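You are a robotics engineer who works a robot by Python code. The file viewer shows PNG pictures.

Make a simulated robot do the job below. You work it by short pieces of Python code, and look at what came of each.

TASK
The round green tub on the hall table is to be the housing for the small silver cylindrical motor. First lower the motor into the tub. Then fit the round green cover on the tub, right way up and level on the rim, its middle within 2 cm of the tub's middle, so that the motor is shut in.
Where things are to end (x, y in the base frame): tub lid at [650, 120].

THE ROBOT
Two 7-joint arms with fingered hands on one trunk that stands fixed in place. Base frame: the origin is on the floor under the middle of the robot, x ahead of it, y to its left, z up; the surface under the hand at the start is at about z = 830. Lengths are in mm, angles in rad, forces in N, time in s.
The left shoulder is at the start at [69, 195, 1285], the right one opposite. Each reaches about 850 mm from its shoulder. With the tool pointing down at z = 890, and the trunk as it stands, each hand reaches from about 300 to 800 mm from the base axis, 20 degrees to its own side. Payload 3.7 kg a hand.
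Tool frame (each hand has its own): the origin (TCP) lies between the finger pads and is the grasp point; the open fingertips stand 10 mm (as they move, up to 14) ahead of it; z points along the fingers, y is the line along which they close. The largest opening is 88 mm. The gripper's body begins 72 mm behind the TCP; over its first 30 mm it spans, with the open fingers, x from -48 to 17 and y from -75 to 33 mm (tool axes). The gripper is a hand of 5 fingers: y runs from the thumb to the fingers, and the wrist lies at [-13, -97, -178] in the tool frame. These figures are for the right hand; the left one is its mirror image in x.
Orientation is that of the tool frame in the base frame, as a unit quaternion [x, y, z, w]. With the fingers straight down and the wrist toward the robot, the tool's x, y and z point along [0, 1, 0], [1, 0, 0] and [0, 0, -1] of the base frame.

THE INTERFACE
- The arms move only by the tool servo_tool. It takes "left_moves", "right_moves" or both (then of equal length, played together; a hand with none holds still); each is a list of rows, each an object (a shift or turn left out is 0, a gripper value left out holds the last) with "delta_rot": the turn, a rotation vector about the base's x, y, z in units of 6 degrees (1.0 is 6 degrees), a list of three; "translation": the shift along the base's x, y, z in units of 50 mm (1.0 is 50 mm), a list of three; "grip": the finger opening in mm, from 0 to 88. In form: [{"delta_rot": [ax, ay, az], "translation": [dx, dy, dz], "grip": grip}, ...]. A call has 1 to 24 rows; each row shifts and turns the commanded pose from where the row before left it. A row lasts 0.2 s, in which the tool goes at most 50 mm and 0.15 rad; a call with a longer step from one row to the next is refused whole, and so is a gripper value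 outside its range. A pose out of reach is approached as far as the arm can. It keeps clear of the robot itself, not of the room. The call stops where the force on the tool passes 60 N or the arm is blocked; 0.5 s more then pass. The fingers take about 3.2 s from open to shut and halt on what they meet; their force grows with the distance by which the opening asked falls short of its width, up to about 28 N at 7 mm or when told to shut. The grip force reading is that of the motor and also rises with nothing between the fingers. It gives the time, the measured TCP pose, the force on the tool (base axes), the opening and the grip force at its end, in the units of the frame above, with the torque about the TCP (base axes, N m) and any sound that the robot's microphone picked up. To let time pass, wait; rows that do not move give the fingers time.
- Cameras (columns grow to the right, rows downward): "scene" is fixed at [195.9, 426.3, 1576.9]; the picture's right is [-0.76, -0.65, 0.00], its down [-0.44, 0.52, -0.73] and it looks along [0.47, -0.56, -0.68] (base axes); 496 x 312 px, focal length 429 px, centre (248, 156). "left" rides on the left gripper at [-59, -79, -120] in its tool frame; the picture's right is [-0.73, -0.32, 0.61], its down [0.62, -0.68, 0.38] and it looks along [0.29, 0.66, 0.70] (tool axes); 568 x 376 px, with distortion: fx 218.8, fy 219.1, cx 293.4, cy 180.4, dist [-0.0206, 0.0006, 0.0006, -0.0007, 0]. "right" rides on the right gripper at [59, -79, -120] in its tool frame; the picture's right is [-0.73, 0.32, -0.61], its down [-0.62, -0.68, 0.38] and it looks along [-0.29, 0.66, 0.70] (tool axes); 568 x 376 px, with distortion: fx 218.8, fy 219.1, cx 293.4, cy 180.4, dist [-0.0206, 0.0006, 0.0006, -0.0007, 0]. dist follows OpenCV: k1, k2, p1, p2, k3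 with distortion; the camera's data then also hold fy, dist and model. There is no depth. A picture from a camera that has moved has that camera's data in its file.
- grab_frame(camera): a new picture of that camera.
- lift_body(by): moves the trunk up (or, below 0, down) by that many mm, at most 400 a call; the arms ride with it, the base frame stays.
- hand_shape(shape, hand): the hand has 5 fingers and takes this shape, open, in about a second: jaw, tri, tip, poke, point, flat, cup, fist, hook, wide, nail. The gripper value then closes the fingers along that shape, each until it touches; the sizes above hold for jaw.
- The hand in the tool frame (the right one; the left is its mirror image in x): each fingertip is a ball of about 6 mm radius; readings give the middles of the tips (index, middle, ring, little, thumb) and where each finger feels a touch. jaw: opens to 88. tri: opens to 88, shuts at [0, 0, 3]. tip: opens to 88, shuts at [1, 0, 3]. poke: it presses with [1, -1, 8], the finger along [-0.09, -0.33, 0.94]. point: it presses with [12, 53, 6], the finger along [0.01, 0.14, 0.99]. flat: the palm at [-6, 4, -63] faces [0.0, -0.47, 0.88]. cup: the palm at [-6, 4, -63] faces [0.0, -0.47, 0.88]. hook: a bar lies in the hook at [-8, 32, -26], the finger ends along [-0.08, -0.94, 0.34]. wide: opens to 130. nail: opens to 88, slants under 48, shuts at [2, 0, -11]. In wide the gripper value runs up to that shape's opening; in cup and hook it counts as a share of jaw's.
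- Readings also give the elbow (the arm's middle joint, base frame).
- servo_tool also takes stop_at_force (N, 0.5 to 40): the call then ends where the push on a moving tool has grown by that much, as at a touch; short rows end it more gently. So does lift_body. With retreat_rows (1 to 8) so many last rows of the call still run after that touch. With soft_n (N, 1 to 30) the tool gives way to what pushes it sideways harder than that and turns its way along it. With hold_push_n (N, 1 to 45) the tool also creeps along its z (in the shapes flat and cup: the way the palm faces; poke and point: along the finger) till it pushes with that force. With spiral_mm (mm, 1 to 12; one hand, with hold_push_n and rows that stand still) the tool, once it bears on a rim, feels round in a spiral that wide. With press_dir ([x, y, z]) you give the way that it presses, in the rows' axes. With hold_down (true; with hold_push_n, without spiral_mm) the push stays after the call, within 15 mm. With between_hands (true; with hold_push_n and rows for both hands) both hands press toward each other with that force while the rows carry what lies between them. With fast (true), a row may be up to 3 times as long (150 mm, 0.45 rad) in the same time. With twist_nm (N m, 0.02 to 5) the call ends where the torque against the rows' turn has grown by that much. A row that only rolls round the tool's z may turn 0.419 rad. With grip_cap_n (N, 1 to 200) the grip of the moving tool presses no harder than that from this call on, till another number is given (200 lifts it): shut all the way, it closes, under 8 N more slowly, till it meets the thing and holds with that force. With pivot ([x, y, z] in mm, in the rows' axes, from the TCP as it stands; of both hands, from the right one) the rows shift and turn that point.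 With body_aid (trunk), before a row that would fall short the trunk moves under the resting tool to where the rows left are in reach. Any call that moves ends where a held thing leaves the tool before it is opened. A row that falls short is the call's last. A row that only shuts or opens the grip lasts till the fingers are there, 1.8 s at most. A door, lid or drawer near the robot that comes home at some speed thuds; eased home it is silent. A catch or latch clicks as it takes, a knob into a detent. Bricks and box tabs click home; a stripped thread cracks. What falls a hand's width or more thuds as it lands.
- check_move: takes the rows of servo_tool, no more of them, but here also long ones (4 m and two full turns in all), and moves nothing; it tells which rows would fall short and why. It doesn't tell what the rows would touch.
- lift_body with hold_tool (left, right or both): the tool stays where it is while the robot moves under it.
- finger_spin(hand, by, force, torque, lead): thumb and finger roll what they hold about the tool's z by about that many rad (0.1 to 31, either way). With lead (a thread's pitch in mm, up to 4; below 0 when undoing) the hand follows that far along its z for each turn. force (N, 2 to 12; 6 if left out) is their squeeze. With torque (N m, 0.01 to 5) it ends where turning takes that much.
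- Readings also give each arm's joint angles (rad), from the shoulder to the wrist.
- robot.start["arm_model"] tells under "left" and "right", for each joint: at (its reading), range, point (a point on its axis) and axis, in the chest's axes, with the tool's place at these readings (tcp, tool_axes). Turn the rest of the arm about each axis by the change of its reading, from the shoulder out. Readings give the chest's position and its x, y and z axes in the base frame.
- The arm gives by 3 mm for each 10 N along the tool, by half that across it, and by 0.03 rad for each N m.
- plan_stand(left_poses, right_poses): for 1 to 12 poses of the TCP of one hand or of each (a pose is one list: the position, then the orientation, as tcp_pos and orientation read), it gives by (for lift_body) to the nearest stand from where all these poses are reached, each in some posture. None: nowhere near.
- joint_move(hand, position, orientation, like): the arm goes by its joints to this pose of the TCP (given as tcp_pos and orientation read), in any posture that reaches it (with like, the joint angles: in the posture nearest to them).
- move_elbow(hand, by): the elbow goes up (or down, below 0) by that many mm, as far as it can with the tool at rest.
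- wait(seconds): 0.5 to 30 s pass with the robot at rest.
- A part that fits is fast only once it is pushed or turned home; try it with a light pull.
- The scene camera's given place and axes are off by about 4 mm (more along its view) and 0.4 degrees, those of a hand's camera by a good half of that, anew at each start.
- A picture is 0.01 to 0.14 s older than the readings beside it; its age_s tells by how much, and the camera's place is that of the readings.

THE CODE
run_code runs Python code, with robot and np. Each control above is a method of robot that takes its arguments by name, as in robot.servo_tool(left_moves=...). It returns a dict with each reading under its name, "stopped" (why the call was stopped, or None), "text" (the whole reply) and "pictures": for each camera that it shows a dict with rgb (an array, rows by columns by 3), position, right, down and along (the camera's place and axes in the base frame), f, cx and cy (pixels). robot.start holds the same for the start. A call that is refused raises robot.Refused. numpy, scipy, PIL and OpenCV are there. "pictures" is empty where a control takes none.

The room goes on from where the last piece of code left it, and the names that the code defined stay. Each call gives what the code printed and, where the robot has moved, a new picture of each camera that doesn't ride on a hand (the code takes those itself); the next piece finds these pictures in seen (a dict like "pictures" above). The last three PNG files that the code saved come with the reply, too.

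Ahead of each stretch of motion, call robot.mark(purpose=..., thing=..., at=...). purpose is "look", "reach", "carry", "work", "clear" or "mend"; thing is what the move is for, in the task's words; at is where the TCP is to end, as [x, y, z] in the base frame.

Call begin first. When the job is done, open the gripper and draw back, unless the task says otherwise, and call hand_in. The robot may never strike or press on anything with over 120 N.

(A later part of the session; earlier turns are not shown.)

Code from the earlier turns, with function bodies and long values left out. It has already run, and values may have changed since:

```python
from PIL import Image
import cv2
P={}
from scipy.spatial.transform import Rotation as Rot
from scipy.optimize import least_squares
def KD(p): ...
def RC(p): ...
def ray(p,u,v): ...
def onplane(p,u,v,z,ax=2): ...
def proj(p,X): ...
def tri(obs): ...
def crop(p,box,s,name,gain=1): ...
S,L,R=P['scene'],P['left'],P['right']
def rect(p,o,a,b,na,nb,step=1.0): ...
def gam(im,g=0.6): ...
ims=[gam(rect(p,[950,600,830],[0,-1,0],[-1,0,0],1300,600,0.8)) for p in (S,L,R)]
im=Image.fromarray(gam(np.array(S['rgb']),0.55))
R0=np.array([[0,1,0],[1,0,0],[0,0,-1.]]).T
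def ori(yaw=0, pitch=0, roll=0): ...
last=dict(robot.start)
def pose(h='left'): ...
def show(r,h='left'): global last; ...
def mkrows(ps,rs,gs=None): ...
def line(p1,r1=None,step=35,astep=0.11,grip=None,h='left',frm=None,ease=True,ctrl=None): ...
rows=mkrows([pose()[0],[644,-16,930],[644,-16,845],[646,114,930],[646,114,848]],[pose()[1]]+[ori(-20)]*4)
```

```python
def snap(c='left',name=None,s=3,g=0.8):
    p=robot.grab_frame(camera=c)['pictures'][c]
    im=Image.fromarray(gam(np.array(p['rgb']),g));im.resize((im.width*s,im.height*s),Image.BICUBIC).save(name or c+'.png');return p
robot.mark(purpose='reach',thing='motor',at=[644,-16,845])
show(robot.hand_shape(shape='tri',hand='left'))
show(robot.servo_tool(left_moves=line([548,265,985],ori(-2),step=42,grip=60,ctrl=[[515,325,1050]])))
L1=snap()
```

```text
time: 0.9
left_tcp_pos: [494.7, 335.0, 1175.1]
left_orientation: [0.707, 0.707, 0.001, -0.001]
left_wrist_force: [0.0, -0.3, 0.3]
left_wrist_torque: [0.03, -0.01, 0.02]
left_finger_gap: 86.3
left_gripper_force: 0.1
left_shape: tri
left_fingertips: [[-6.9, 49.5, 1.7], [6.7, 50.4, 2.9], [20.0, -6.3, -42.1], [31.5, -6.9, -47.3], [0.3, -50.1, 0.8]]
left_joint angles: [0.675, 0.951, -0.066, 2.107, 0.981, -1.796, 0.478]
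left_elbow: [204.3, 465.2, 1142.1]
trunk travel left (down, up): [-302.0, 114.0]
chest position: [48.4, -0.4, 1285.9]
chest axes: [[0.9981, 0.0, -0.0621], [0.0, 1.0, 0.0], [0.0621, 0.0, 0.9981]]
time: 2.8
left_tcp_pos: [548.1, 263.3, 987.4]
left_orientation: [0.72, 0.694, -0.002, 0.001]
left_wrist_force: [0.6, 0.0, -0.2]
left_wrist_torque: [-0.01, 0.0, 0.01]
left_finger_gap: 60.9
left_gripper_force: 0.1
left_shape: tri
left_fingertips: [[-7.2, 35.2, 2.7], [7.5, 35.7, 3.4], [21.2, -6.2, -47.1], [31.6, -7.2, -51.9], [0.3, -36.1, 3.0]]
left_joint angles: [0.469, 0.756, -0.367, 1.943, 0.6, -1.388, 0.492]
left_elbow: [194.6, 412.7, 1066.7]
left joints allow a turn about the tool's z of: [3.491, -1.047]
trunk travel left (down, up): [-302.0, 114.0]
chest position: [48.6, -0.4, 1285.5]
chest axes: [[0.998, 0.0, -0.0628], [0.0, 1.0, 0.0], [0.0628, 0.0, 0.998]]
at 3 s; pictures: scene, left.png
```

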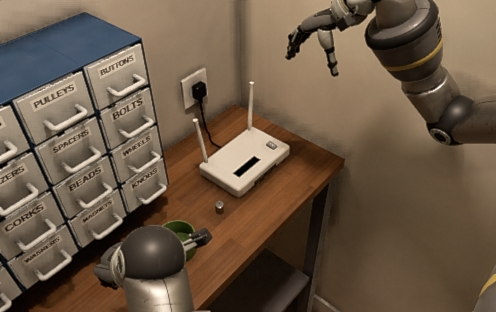

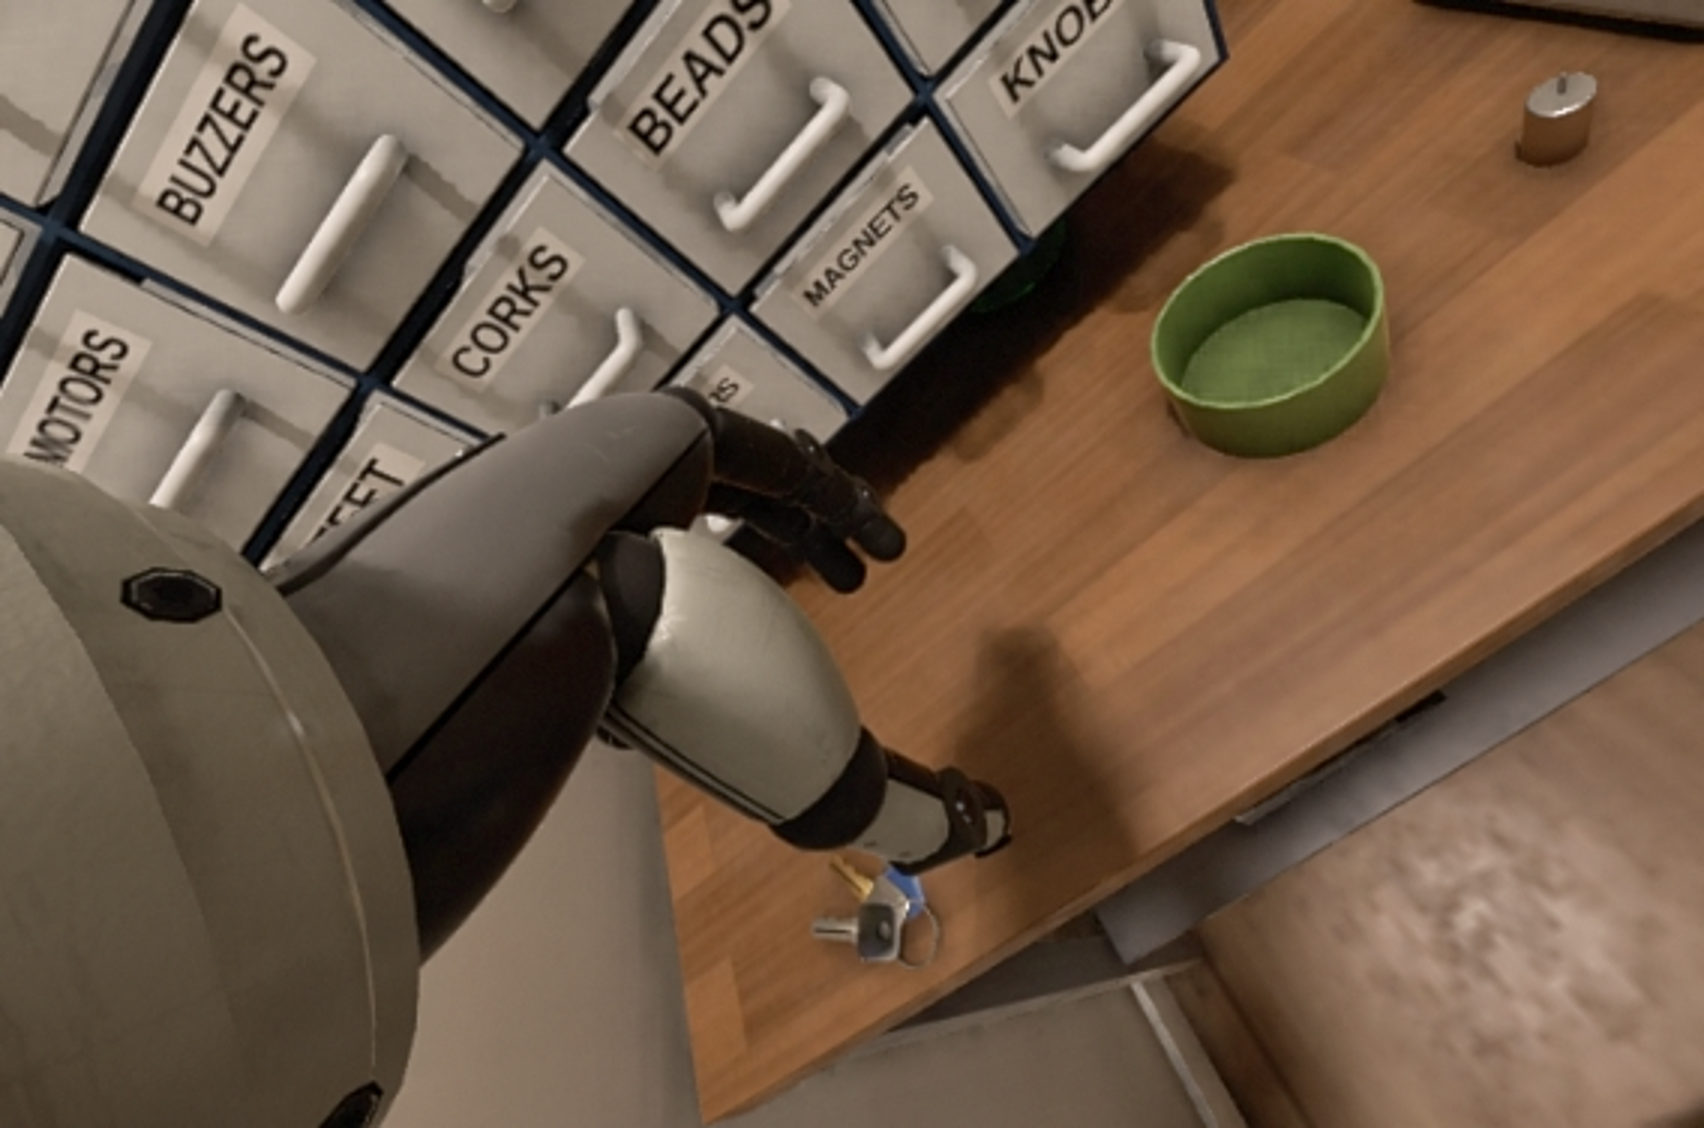

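```python
S1=seen['scene']
crop(L1,(300,50,390,130),12,'a.png',gain=2.5)
crop(L1,(490,10,550,70),16,'b.png',gain=1.2)
crop(R,(90,140,140,190),16,'c.png',gain=1.5)
for u,v in[(975,311),(1000,308),(1030,292),(1058,258),(1066,228)]:print(onplane(L1,u/3,v/3,835))
print('motor',tri([(L1,1561/3,95/3),(L,1579/3,250.5/3),(R,346/3,488/3)]))
print('cab corner',tri([(L1,1227/3,59/3),(L,1355/3,210/3),(R,399/3,286/3)]))
```

```text
[819.632 180.268 835.   ]
[804.31  168.833 835.   ]
[795.473 150.579 835.   ]
[800.356 125.688 835.   ]
[815.759 108.977 835.   ]
motor (array([642.149, -15.429, 857.54 ]), [array([-0.321, -1.016]), array([-0.833,  0.187]), array([-0.535,  0.886])])
cab corner (array([736.876,  40.22 , 902.192]), [array([-0.528, -0.015]), array([-0.564, -0.664]), array([-0.724,  1.064])])
at 3 s; pictures: a.png, b.png, c.png
```

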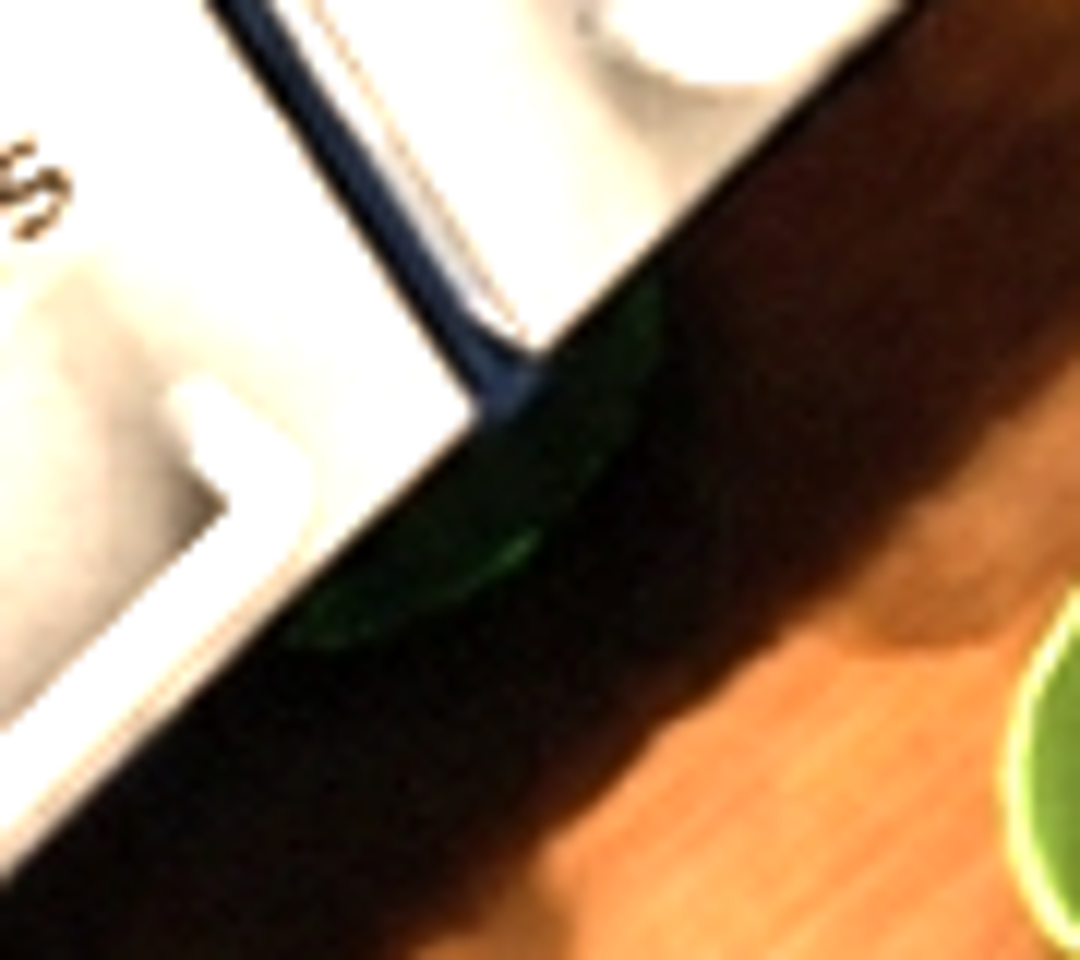

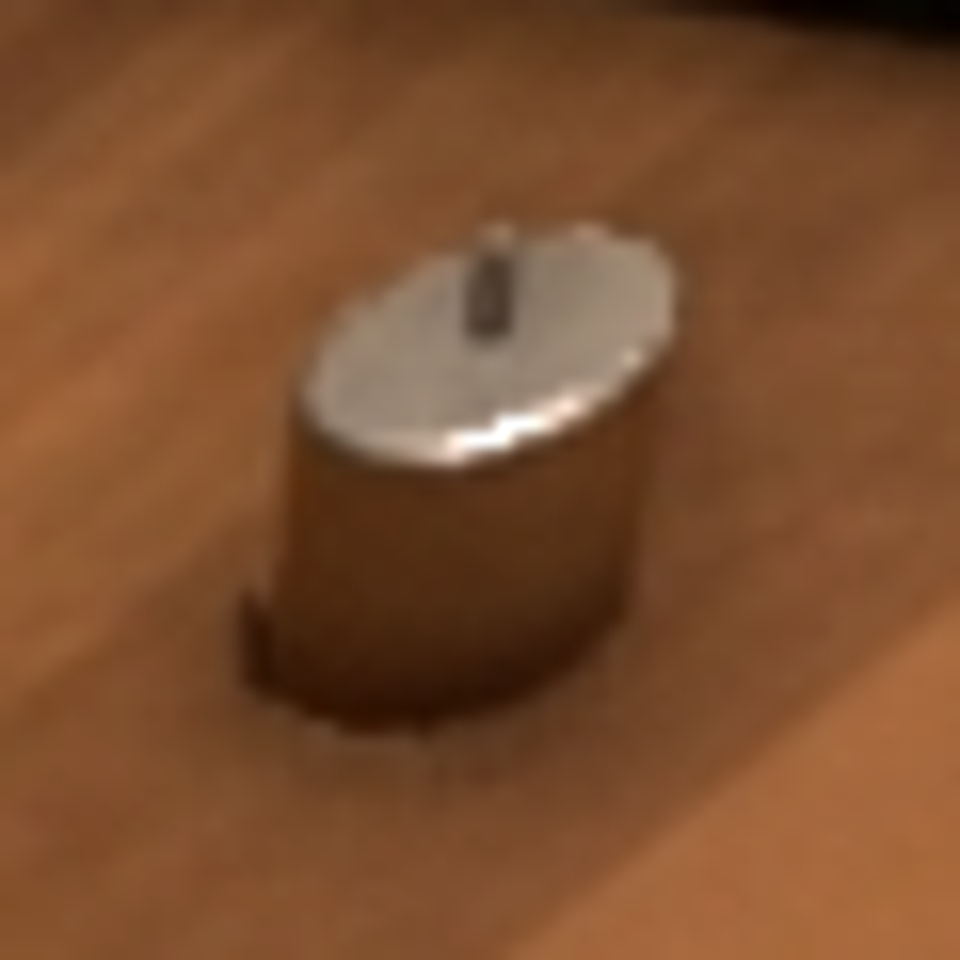

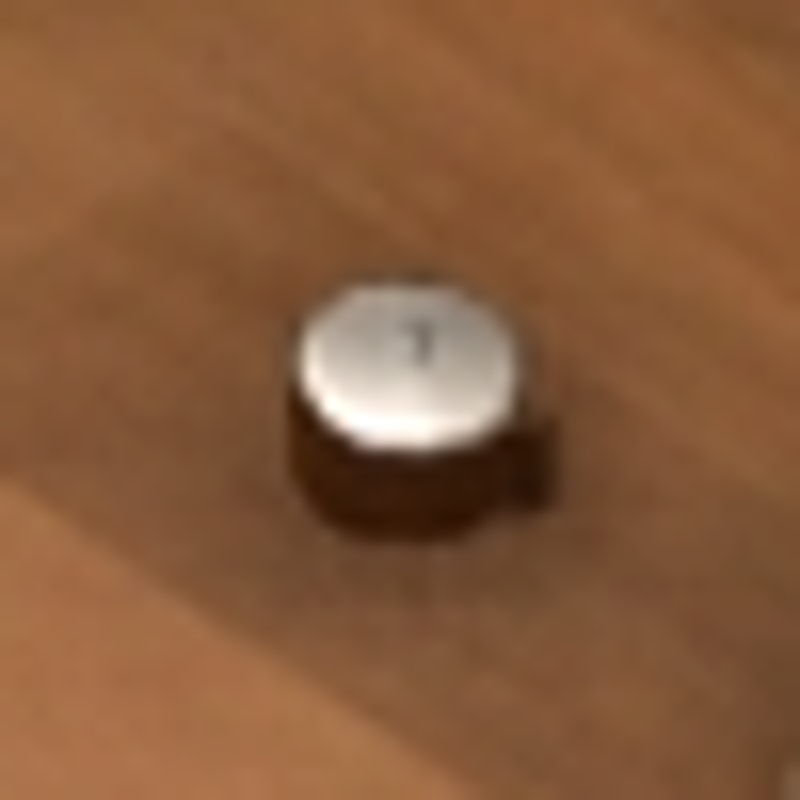

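```python
show(robot.servo_tool(left_moves=line([642,-15,890],ori(-20),step=42,grip=48,ctrl=[[630,20,965]])))
L2=snap()
```

```text
time: 5.3
left_tcp_pos: [642.4, -16.0, 888.7]
left_orientation: [0.819, 0.574, 0.003, 0.001]
left_wrist_force: [-0.2, 0.2, 0.5]
left_wrist_torque: [0.0, 0.02, 0.0]
left_finger_gap: 46.6
left_gripper_force: 0.1
left_shape: tri
left_fingertips: [[-7.0, 28.8, 2.9], [7.6, 29.8, 3.0], [20.9, -6.6, -46.4], [30.6, -5.3, -52.3], [0.3, -30.6, 2.6]]
left_joint angles: [0.784, 0.105, -0.775, 1.227, 0.328, -1.101, 0.367]
left_elbow: [304.0, 209.9, 1048.0]
left joints allow a turn about the tool's z of: [1.222, -1.396]
trunk travel left (down, up): [-302.0, 114.0]
chest position: [48.6, -0.4, 1285.5]
chest axes: [[0.998, 0.0, -0.0628], [0.0, 1.0, 0.0], [0.0628, 0.0, 0.998]]
at 5 s; pictures: scene, left.png
```

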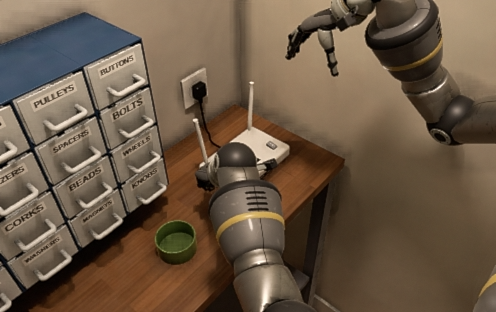

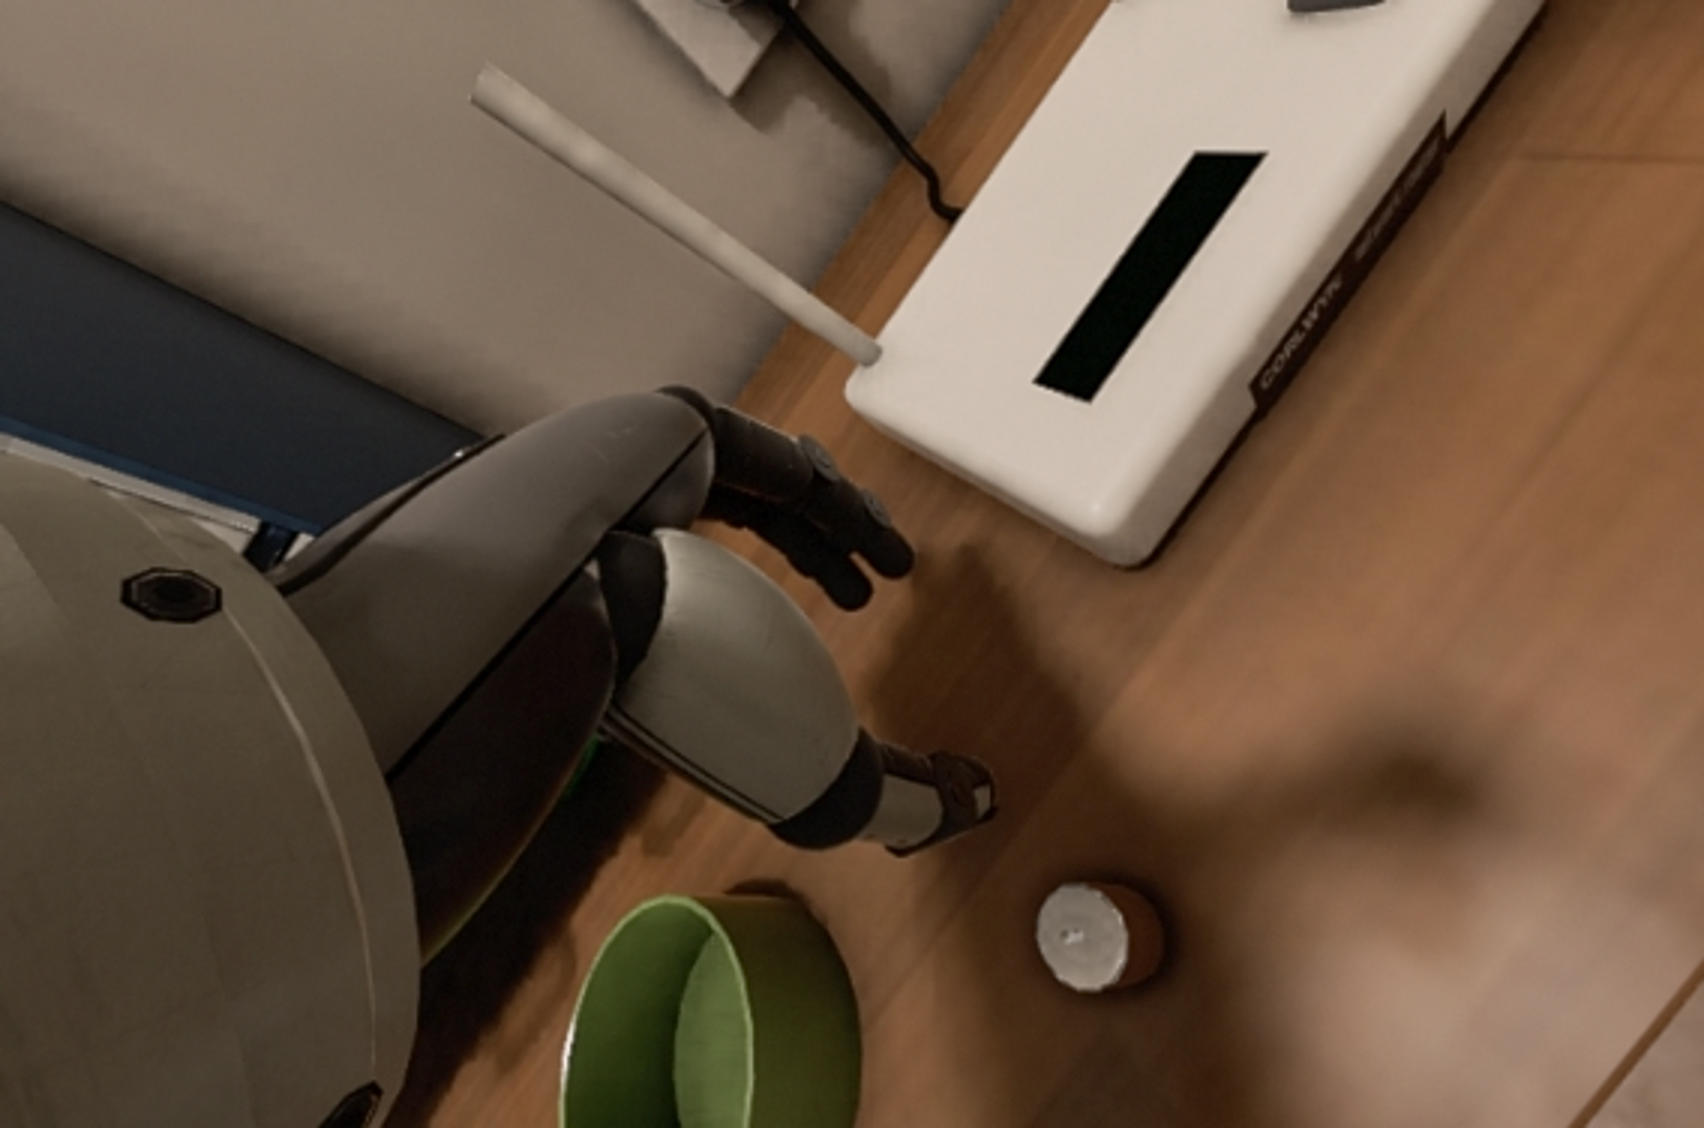

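```python
S2=seen['scene']
print('motor',tri([(L2,1082/3,937/3),(L1,490+490/16,10+345/16),(L,410+1048/9,60+212/9),(R,90+408/16,140+365/16)]))
print('motor L only',tri([(L2,1082/3,937/3),(L1,490+490/16,10+345/16)]))
print([onplane(L2,u/3,v/3,856) for u,v in[(1082,937),(1037,930),(1128,940),(1075,883),(1090,992)]])
print('bottom edge',onplane(L2,1166/3,935/3,830))
def fitcirc(obs,x0,fixz=None):
    def f(x):
        z=fixz if fixz is not None else x[2]
        return [np.linalg.norm(onplane(p,u,v,z)[:2]-x[:2])-x[3] for p,u,v in obs]
    s=least_squares(f,x0);return s.x,s.fun
rimL2=[(L2,u/3,v/3) for u,v in[(672,899),(715,922),(742,990),(751,1070),(747,1120),(622,930),(585,1000),(565,1080)]]
rimL1=[(L1,u/3,v/3) for u,v in[(1154,352),(1180,396),(1230,407),(1310,385),(1365,336),(1382,285),(1355,245),(1300,235),(1230,253),(1175,300)]]
rimL=[(L,410+u/9,60+v/9) for u,v in[(208,660),(260,755),(400,792),(560,755),(660,675),(685,590),(620,485),(490,455),(340,490),(240,575)]]
rimR=[(R,u/3,v/3) for u,v in[(65,235),(150,250),(205,290),(216,325),(180,365),(110,373),(40,360)]]
print(fitcirc(rimL2+rimL1+rimL,[646,114,872,42]))
print(fitcirc(rimL2+rimL1+rimL+rimR,[646,114,872,42]))
p,r=pose();print(proj(L2,p+r.apply(np.array(last['left_fingertips'])))*3)
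```

```text
motor (array([619.856,  -4.729, 873.801]), [array([-38.088, -54.756]), array([14.162, -1.614]), array([7.632, 3.473]), array([-19.39 ,   0.809])])
motor L only (array([599.701,   7.313, 882.347]), [array([-35.514, -17.511]), array([26.642,  5.449])])
[array([585.963,   6.975, 856.   ]), array([593.862,  13.556, 856.   ]), array([578.953,   0.187, 856.   ]), array([593.399,  -0.02 , 856.   ]), array([578.737,  13.502, 856.   ])]
bottom edge [579.077   0.27  830.   ]
(array([640.857, 113.561, 875.048,  39.372]), array([ 2.169,  1.619, -0.536, -1.191, -1.639,  0.989, -0.191,  0.634, -0.155,  1.333,  0.902,  0.046, -0.552,  0.22 ,  0.301, -0.931, -1.252,
       -2.366, -0.208,  0.187, -0.415, -0.104,  0.55 ,  0.237,  0.763,  0.417,  0.113, -0.941]))
(array([641.9  , 113.354, 874.39 ,  39.599]), array([ 1.056,  0.486, -1.424, -1.69 , -1.875,  0.243, -0.33 ,  1.063, -0.618,  1.229,  1.066,  0.443, -0.131,  0.502,  0.309, -1.23 , -1.839,
       -3.03 , -0.837, -0.003, -0.158,  0.401,  1.048,  0.572,  0.665, -0.091, -0.696, -1.774,  0.393,  1.693,  1.976,  2.607,  2.429, -0.862,
       -1.593]))
[[889.549 560.459]
 [849.164 591.12 ]
 [687.833 688.251]
 [628.626 704.002]
 [957.904 782.428]]
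at 5 s; pictures: none, as the robot has not moved
```

```python
R2=snap('right');L2b=snap('left')
print(proj(R2,[[586,7,856],[642,-15,856]])*3)
```

```text
[[204.002 535.59 ]
 [343.303 491.658]]
at 5 s; pictures: right.png, left.png
```

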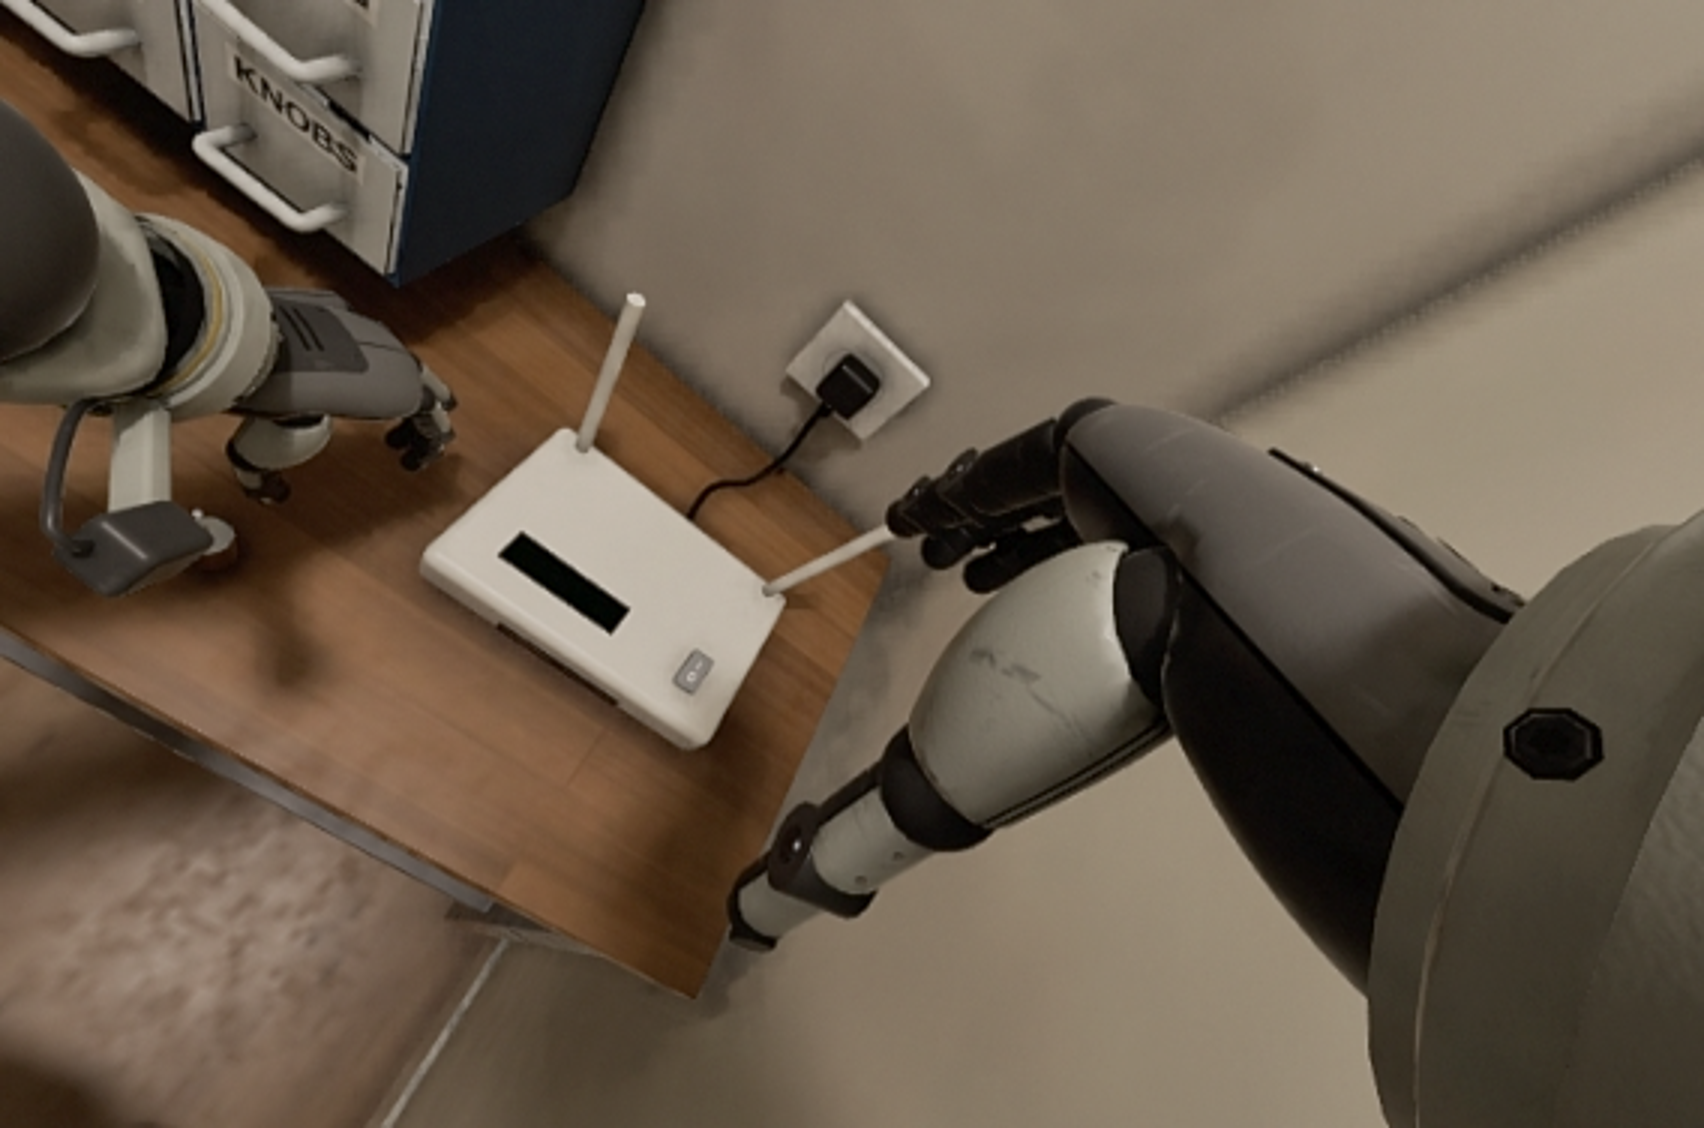

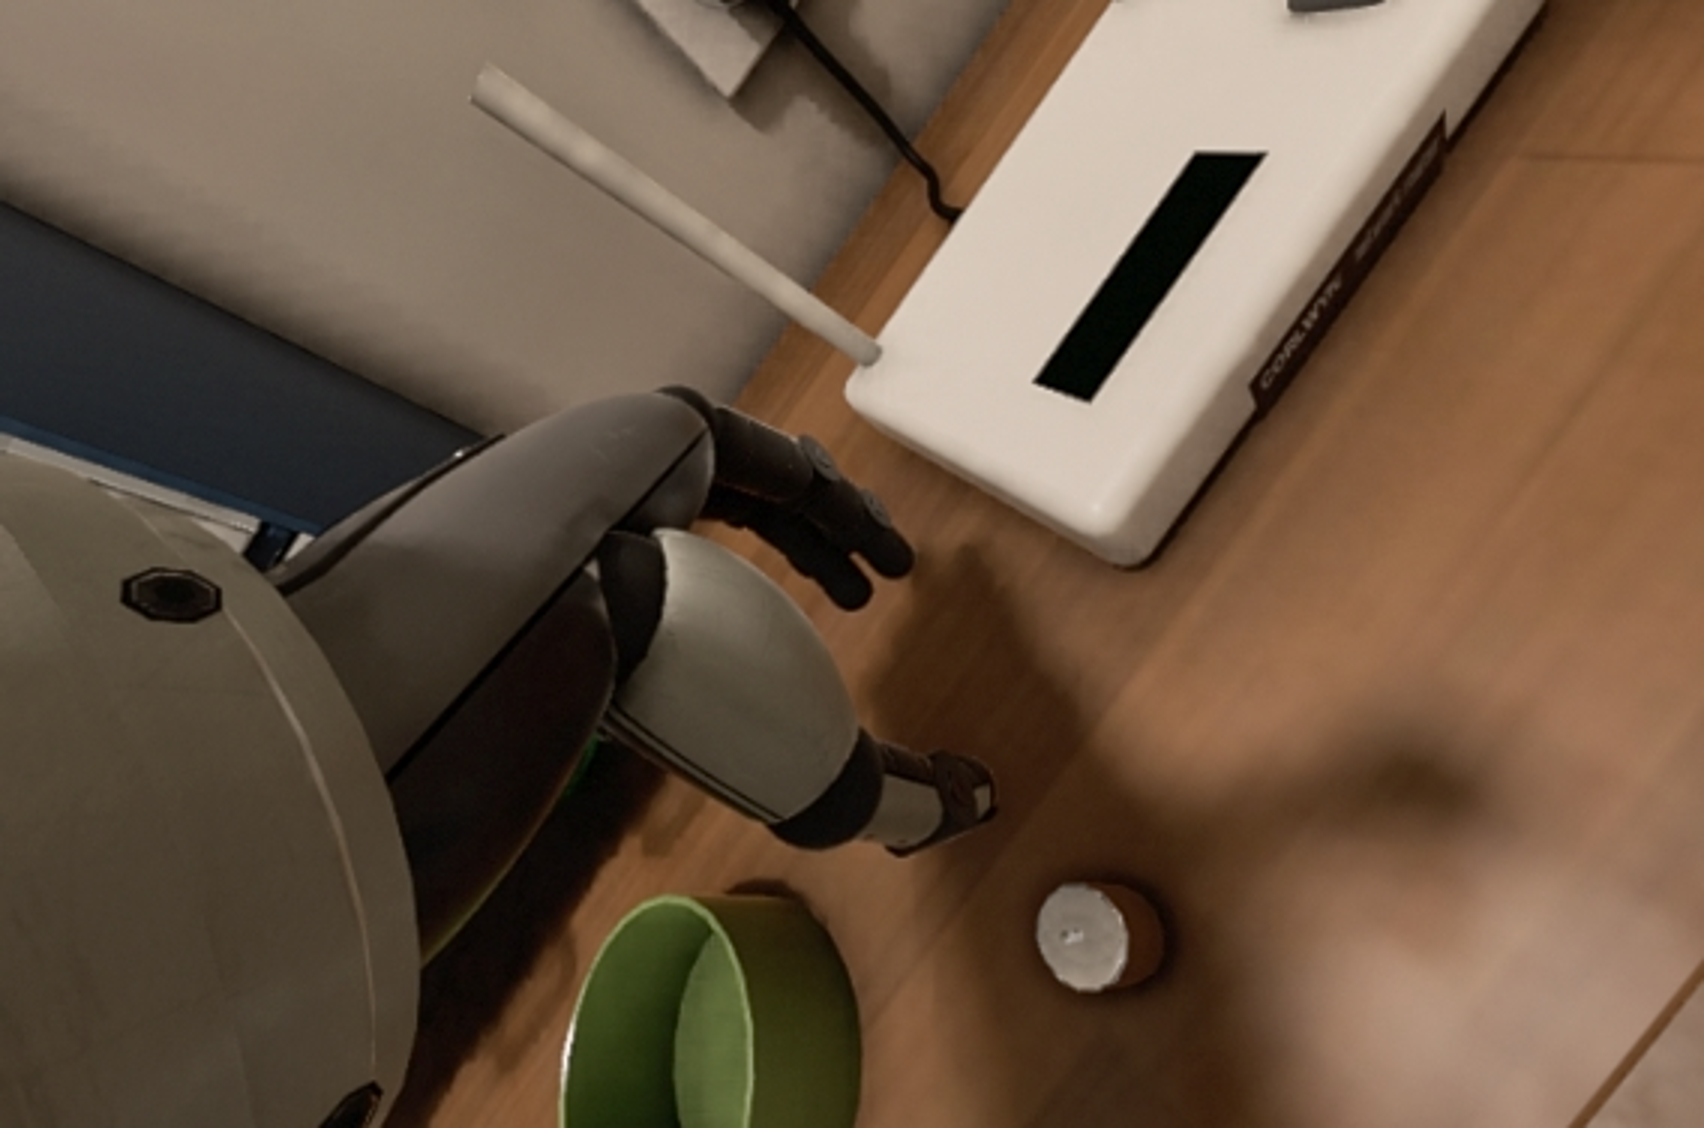

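```python
robot.mark(purpose='reach',thing='motor',at=[586,7,847])
show(robot.servo_tool(left_moves=line([586.3,7,848],ori(-20),step=16,ctrl=[[600,2,892],[580,9.5,895],[586.3,7,875]])))
L3=snap()
print(proj(L3,[[586,7,856]])*3)
```

```text
time: 7.3
left_tcp_pos: [585.6, 8.0, 847.1]
left_orientation: [0.819, 0.574, -0.002, 0.001]
left_wrist_force: [0.0, -0.4, 0.6]
left_wrist_torque: [0.0, 0.01, 0.02]
left_finger_gap: 46.6
left_gripper_force: 0.0
left_shape: tri
left_fingertips: [[-7.0, 28.8, 2.9], [7.6, 29.8, 3.0], [20.9, -6.6, -46.4], [30.6, -5.3, -52.3], [0.3, -30.6, 2.6]]
left_joint angles: [0.616, 0.223, -0.799, 1.428, 0.286, -1.084, 0.429]
left_elbow: [261.1, 247.8, 1015.8]
left joints allow a turn about the tool's z of: [1.745, -1.745]
trunk travel left (down, up): [-302.0, 114.0]
chest position: [48.5, -0.5, 1286.0]
chest axes: [[0.9981, 0.0, -0.0621], [0.0, 1.0, 0.0001], [0.0621, -0.0001, 0.9981]]
[[880.69  646.449]]
at 7 s; pictures: scene, left.png
```

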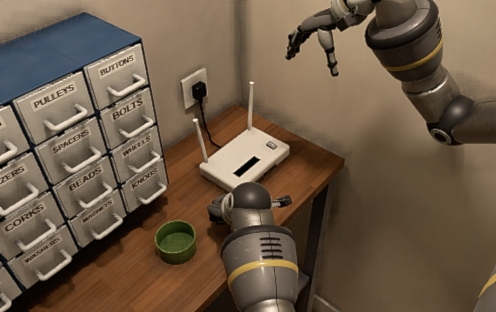

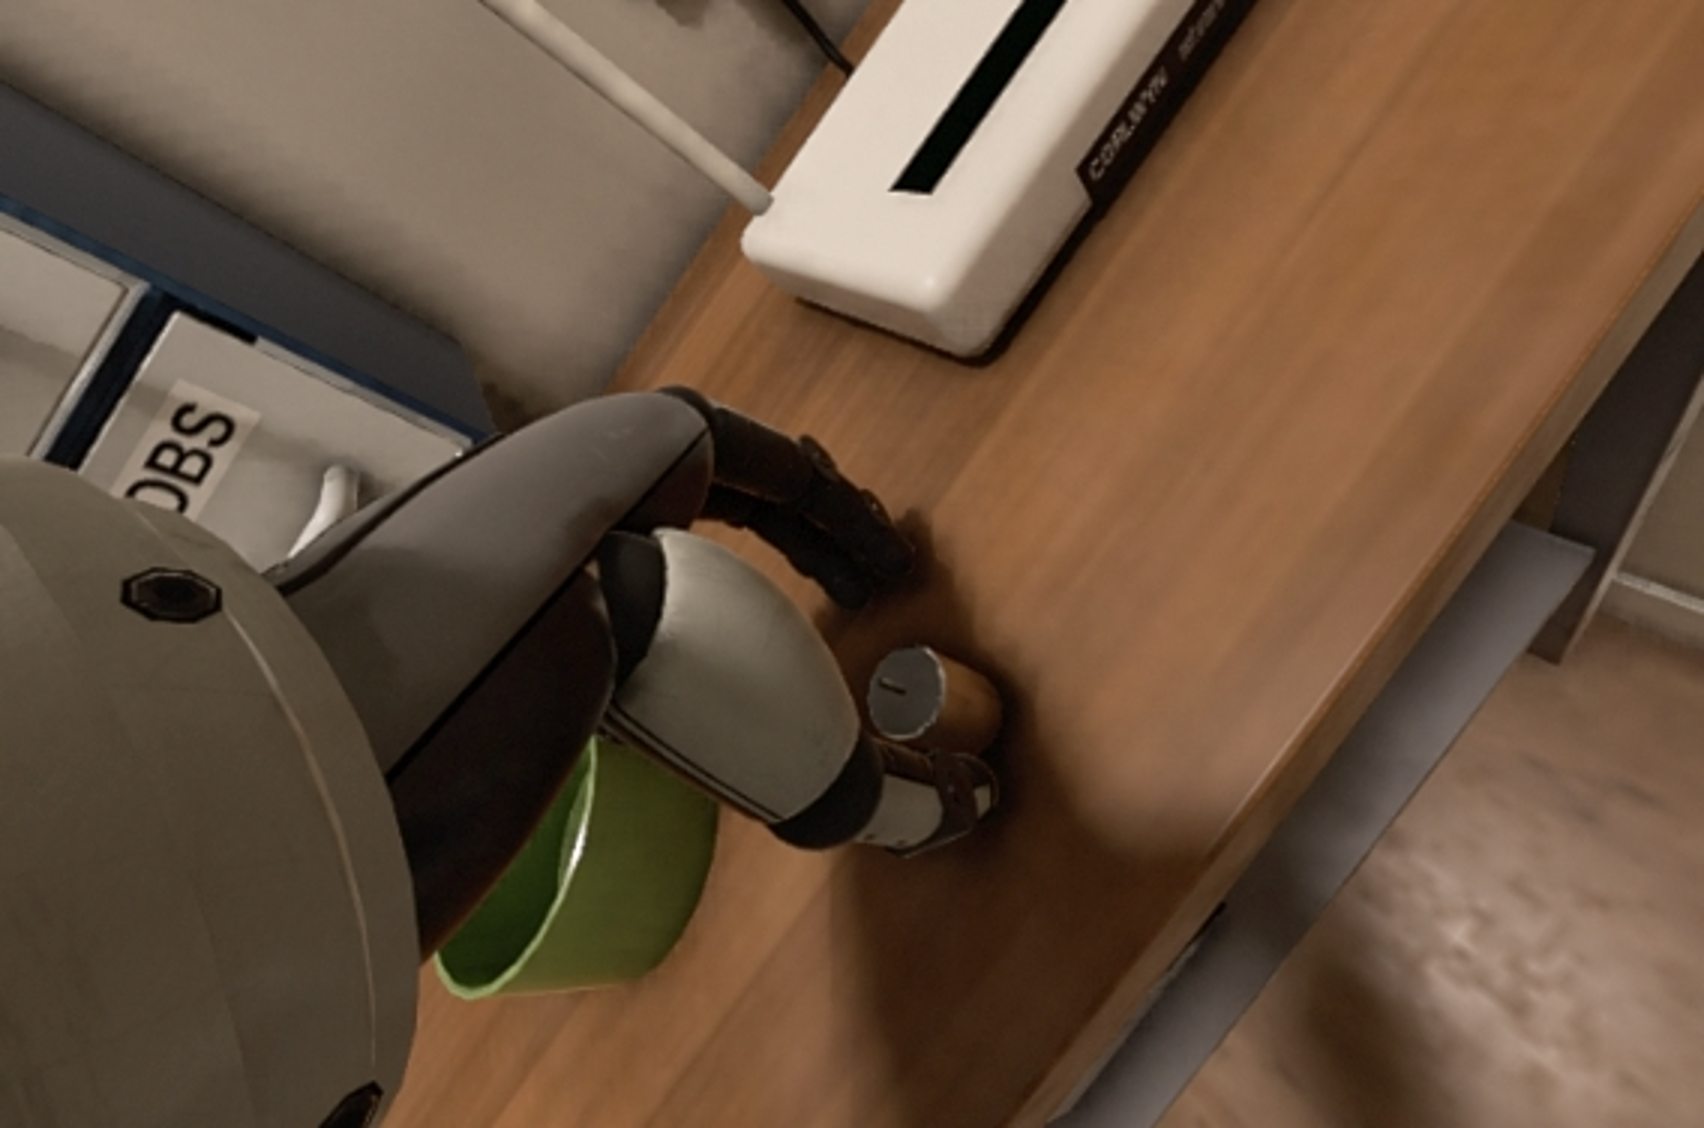

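```python
L3b=snap('left');R3=snap('right')
print(L3['position'],L3b['position'],L2['position'],L2b['position'])
print(onplane(L3,906/3,692/3,856),onplane(L3b,906/3,692/3,856),onplane(L2b,1082/3,937/3,856))
print(tri([(L2b,1082/3,937/3),(L3b,906/3,692/3)]))
print(tri([(L2b,1090/3,402/3),(L3b,930/3,193/3),(R,498/3,555/3)]))
print(robot.grab_frame(camera='left')['text'])
```

```text
[492.  -18.8 966.4] [492.  -18.8 966.4] [ 546.1  -43.7 1009.2] [ 546.1  -43.7 1009.2]
[573.192  10.089 856.   ] [573.192  10.089 856.   ] [585.963   6.975 856.   ]
(array([593.283,  16.723, 828.373]), [array([-0.617,  0.52 ]), array([ 0.631, -0.443])])
(array([656.707, -97.106, 868.856]), [array([-0.366,  0.159]), array([-0.698,  0.176]), array([0.085, 0.51 ])])
taken
at 7 s; pictures: left.png, right.png
```

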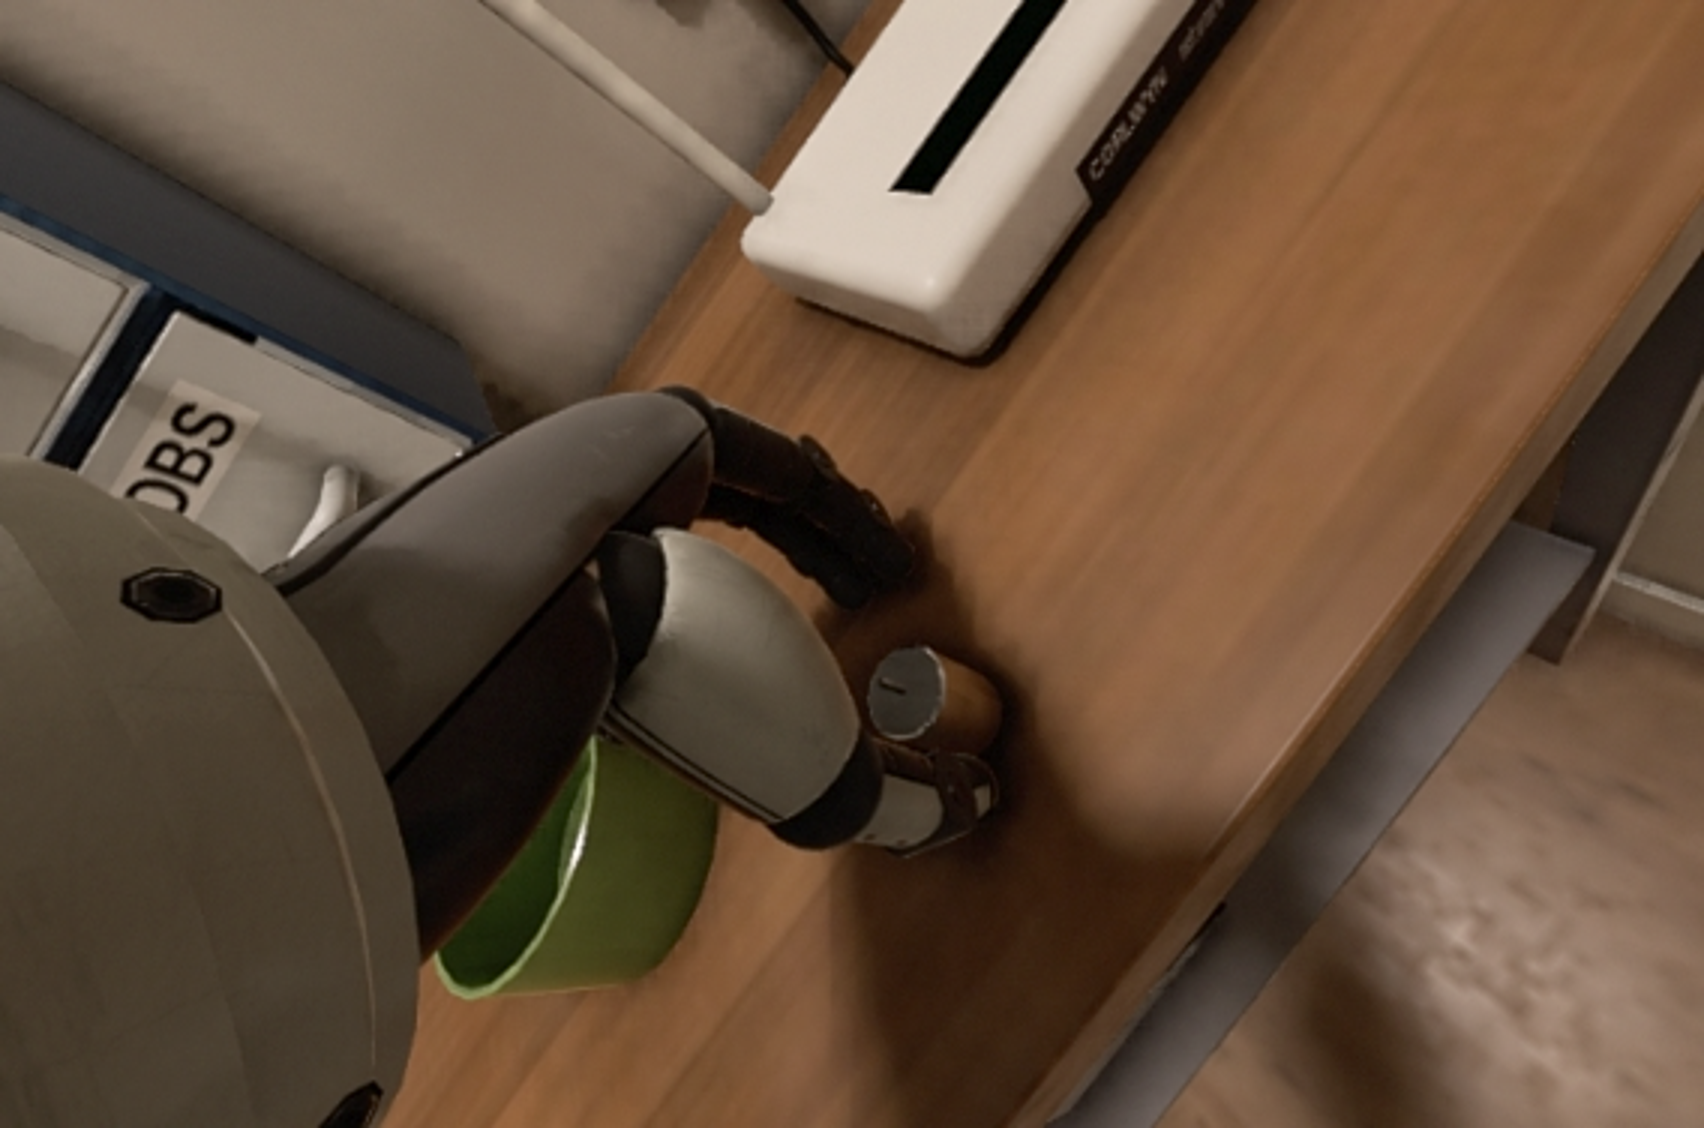

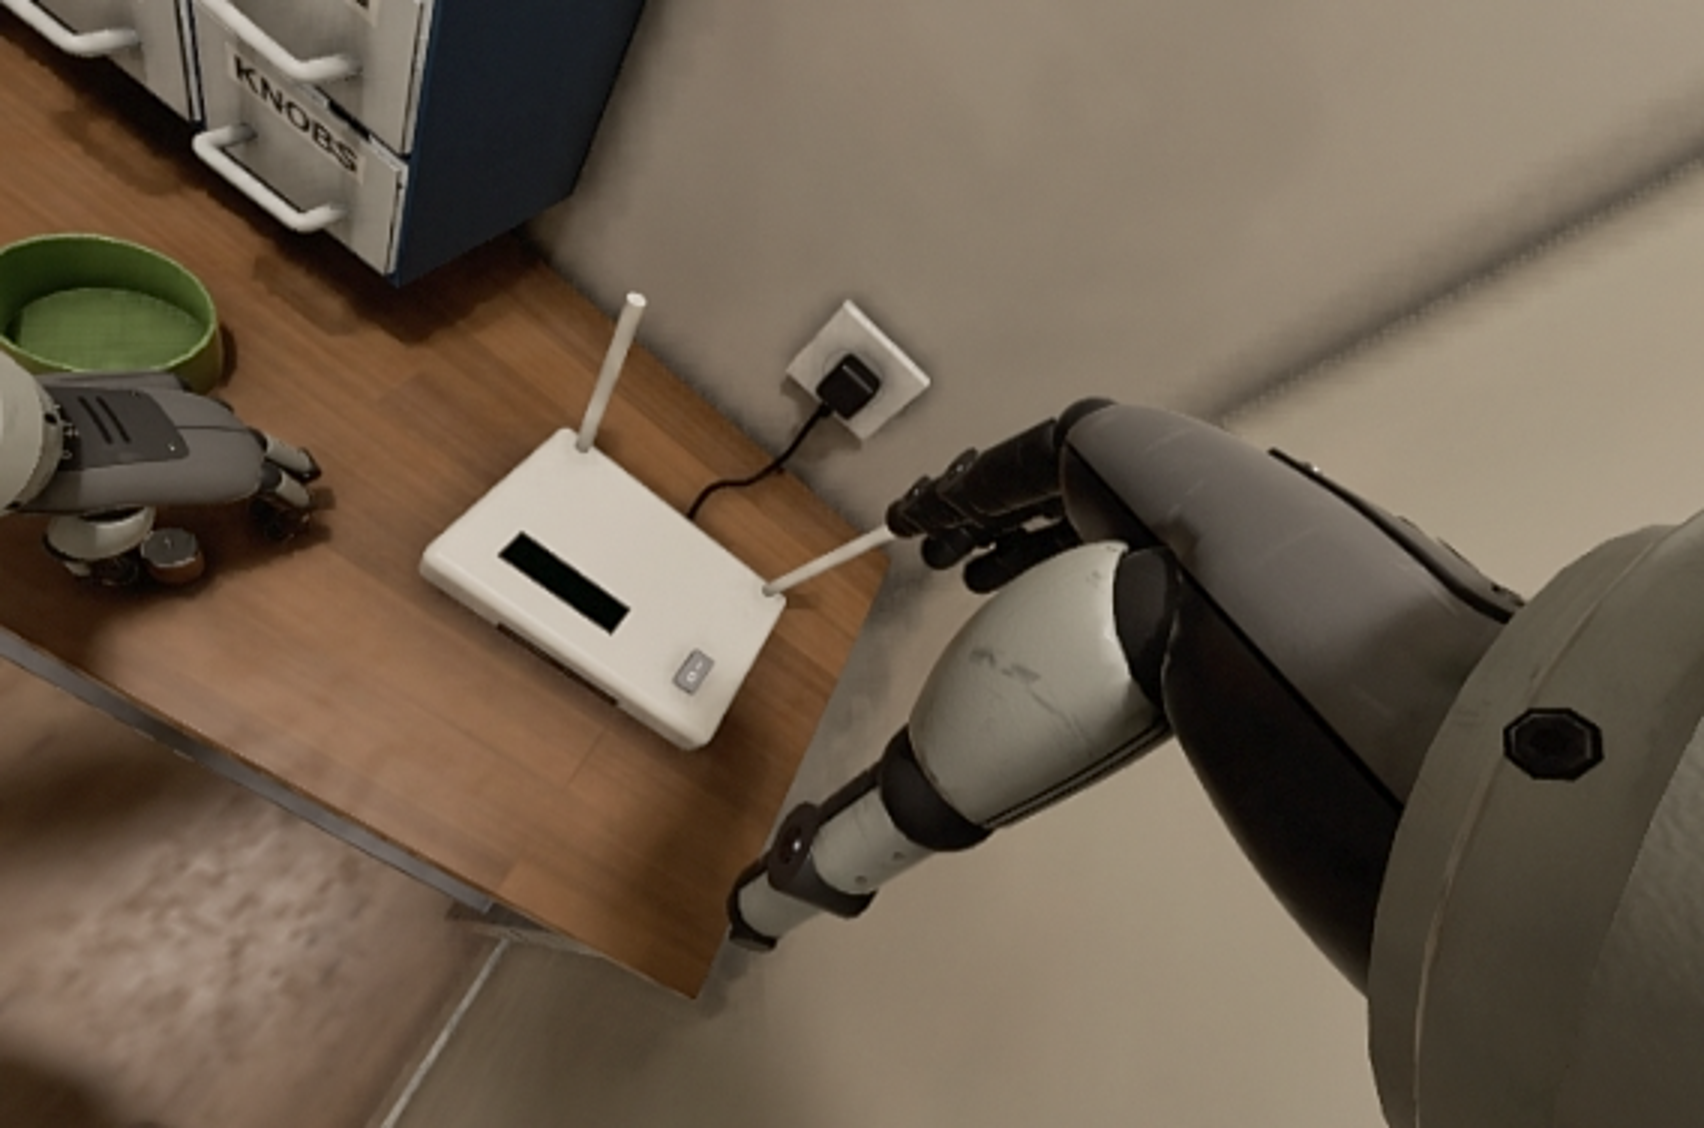

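```python
X,e=tri([(L3b,906/3,692/3),(R3,168/3,547/3)]);print(X,e)
rows=line([573.8,10.0,846.5],ori(-20),step=8,grip=38)+[{'grip':10}]
show(robot.servo_tool(left_moves=rows,grip_cap_n=10))
L4=snap()
```

```text
[573.054  10.749 856.725] [array([-1.138,  0.724]), array([0.434, 0.486])]
time: 9.5
left_tcp_pos: [575.5, 10.5, 845.6]
left_orientation: [0.818, 0.575, -0.002, -0.003]
left_wrist_force: [0.0, 0.0, 0.6]
left_wrist_torque: [-0.01, -0.03, 0.0]
left_finger_gap: 14.1
left_gripper_force: 7.5
left_shape: tri
left_fingertips: [[-7.5, 12.1, 3.4], [7.1, 13.5, 3.4], [22.1, -6.3, -50.3], [29.5, -7.0, -54.8], [-0.3, -14.1, 2.1]]
left_touch: [[-5.0, 8.1, 2.9], [5.0, 9.8, 2.4], -, -, [0.4, -9.2, 2.8]]
left_joint angles: [0.593, 0.239, -0.801, 1.478, 0.274, -1.112, 0.443]
left_elbow: [256.1, 252.7, 1012.6]
left joints allow a turn about the tool's z of: [1.745, -1.92]
trunk travel left (down, up): [-302.0, 114.0]
chest position: [48.4, -0.4, 1286.0]
chest axes: [[0.9981, 0.0, -0.0621], [0.0, 1.0, 0.0], [0.0621, 0.0, 0.9981]]
at 9 s; pictures: scene, left.png
```

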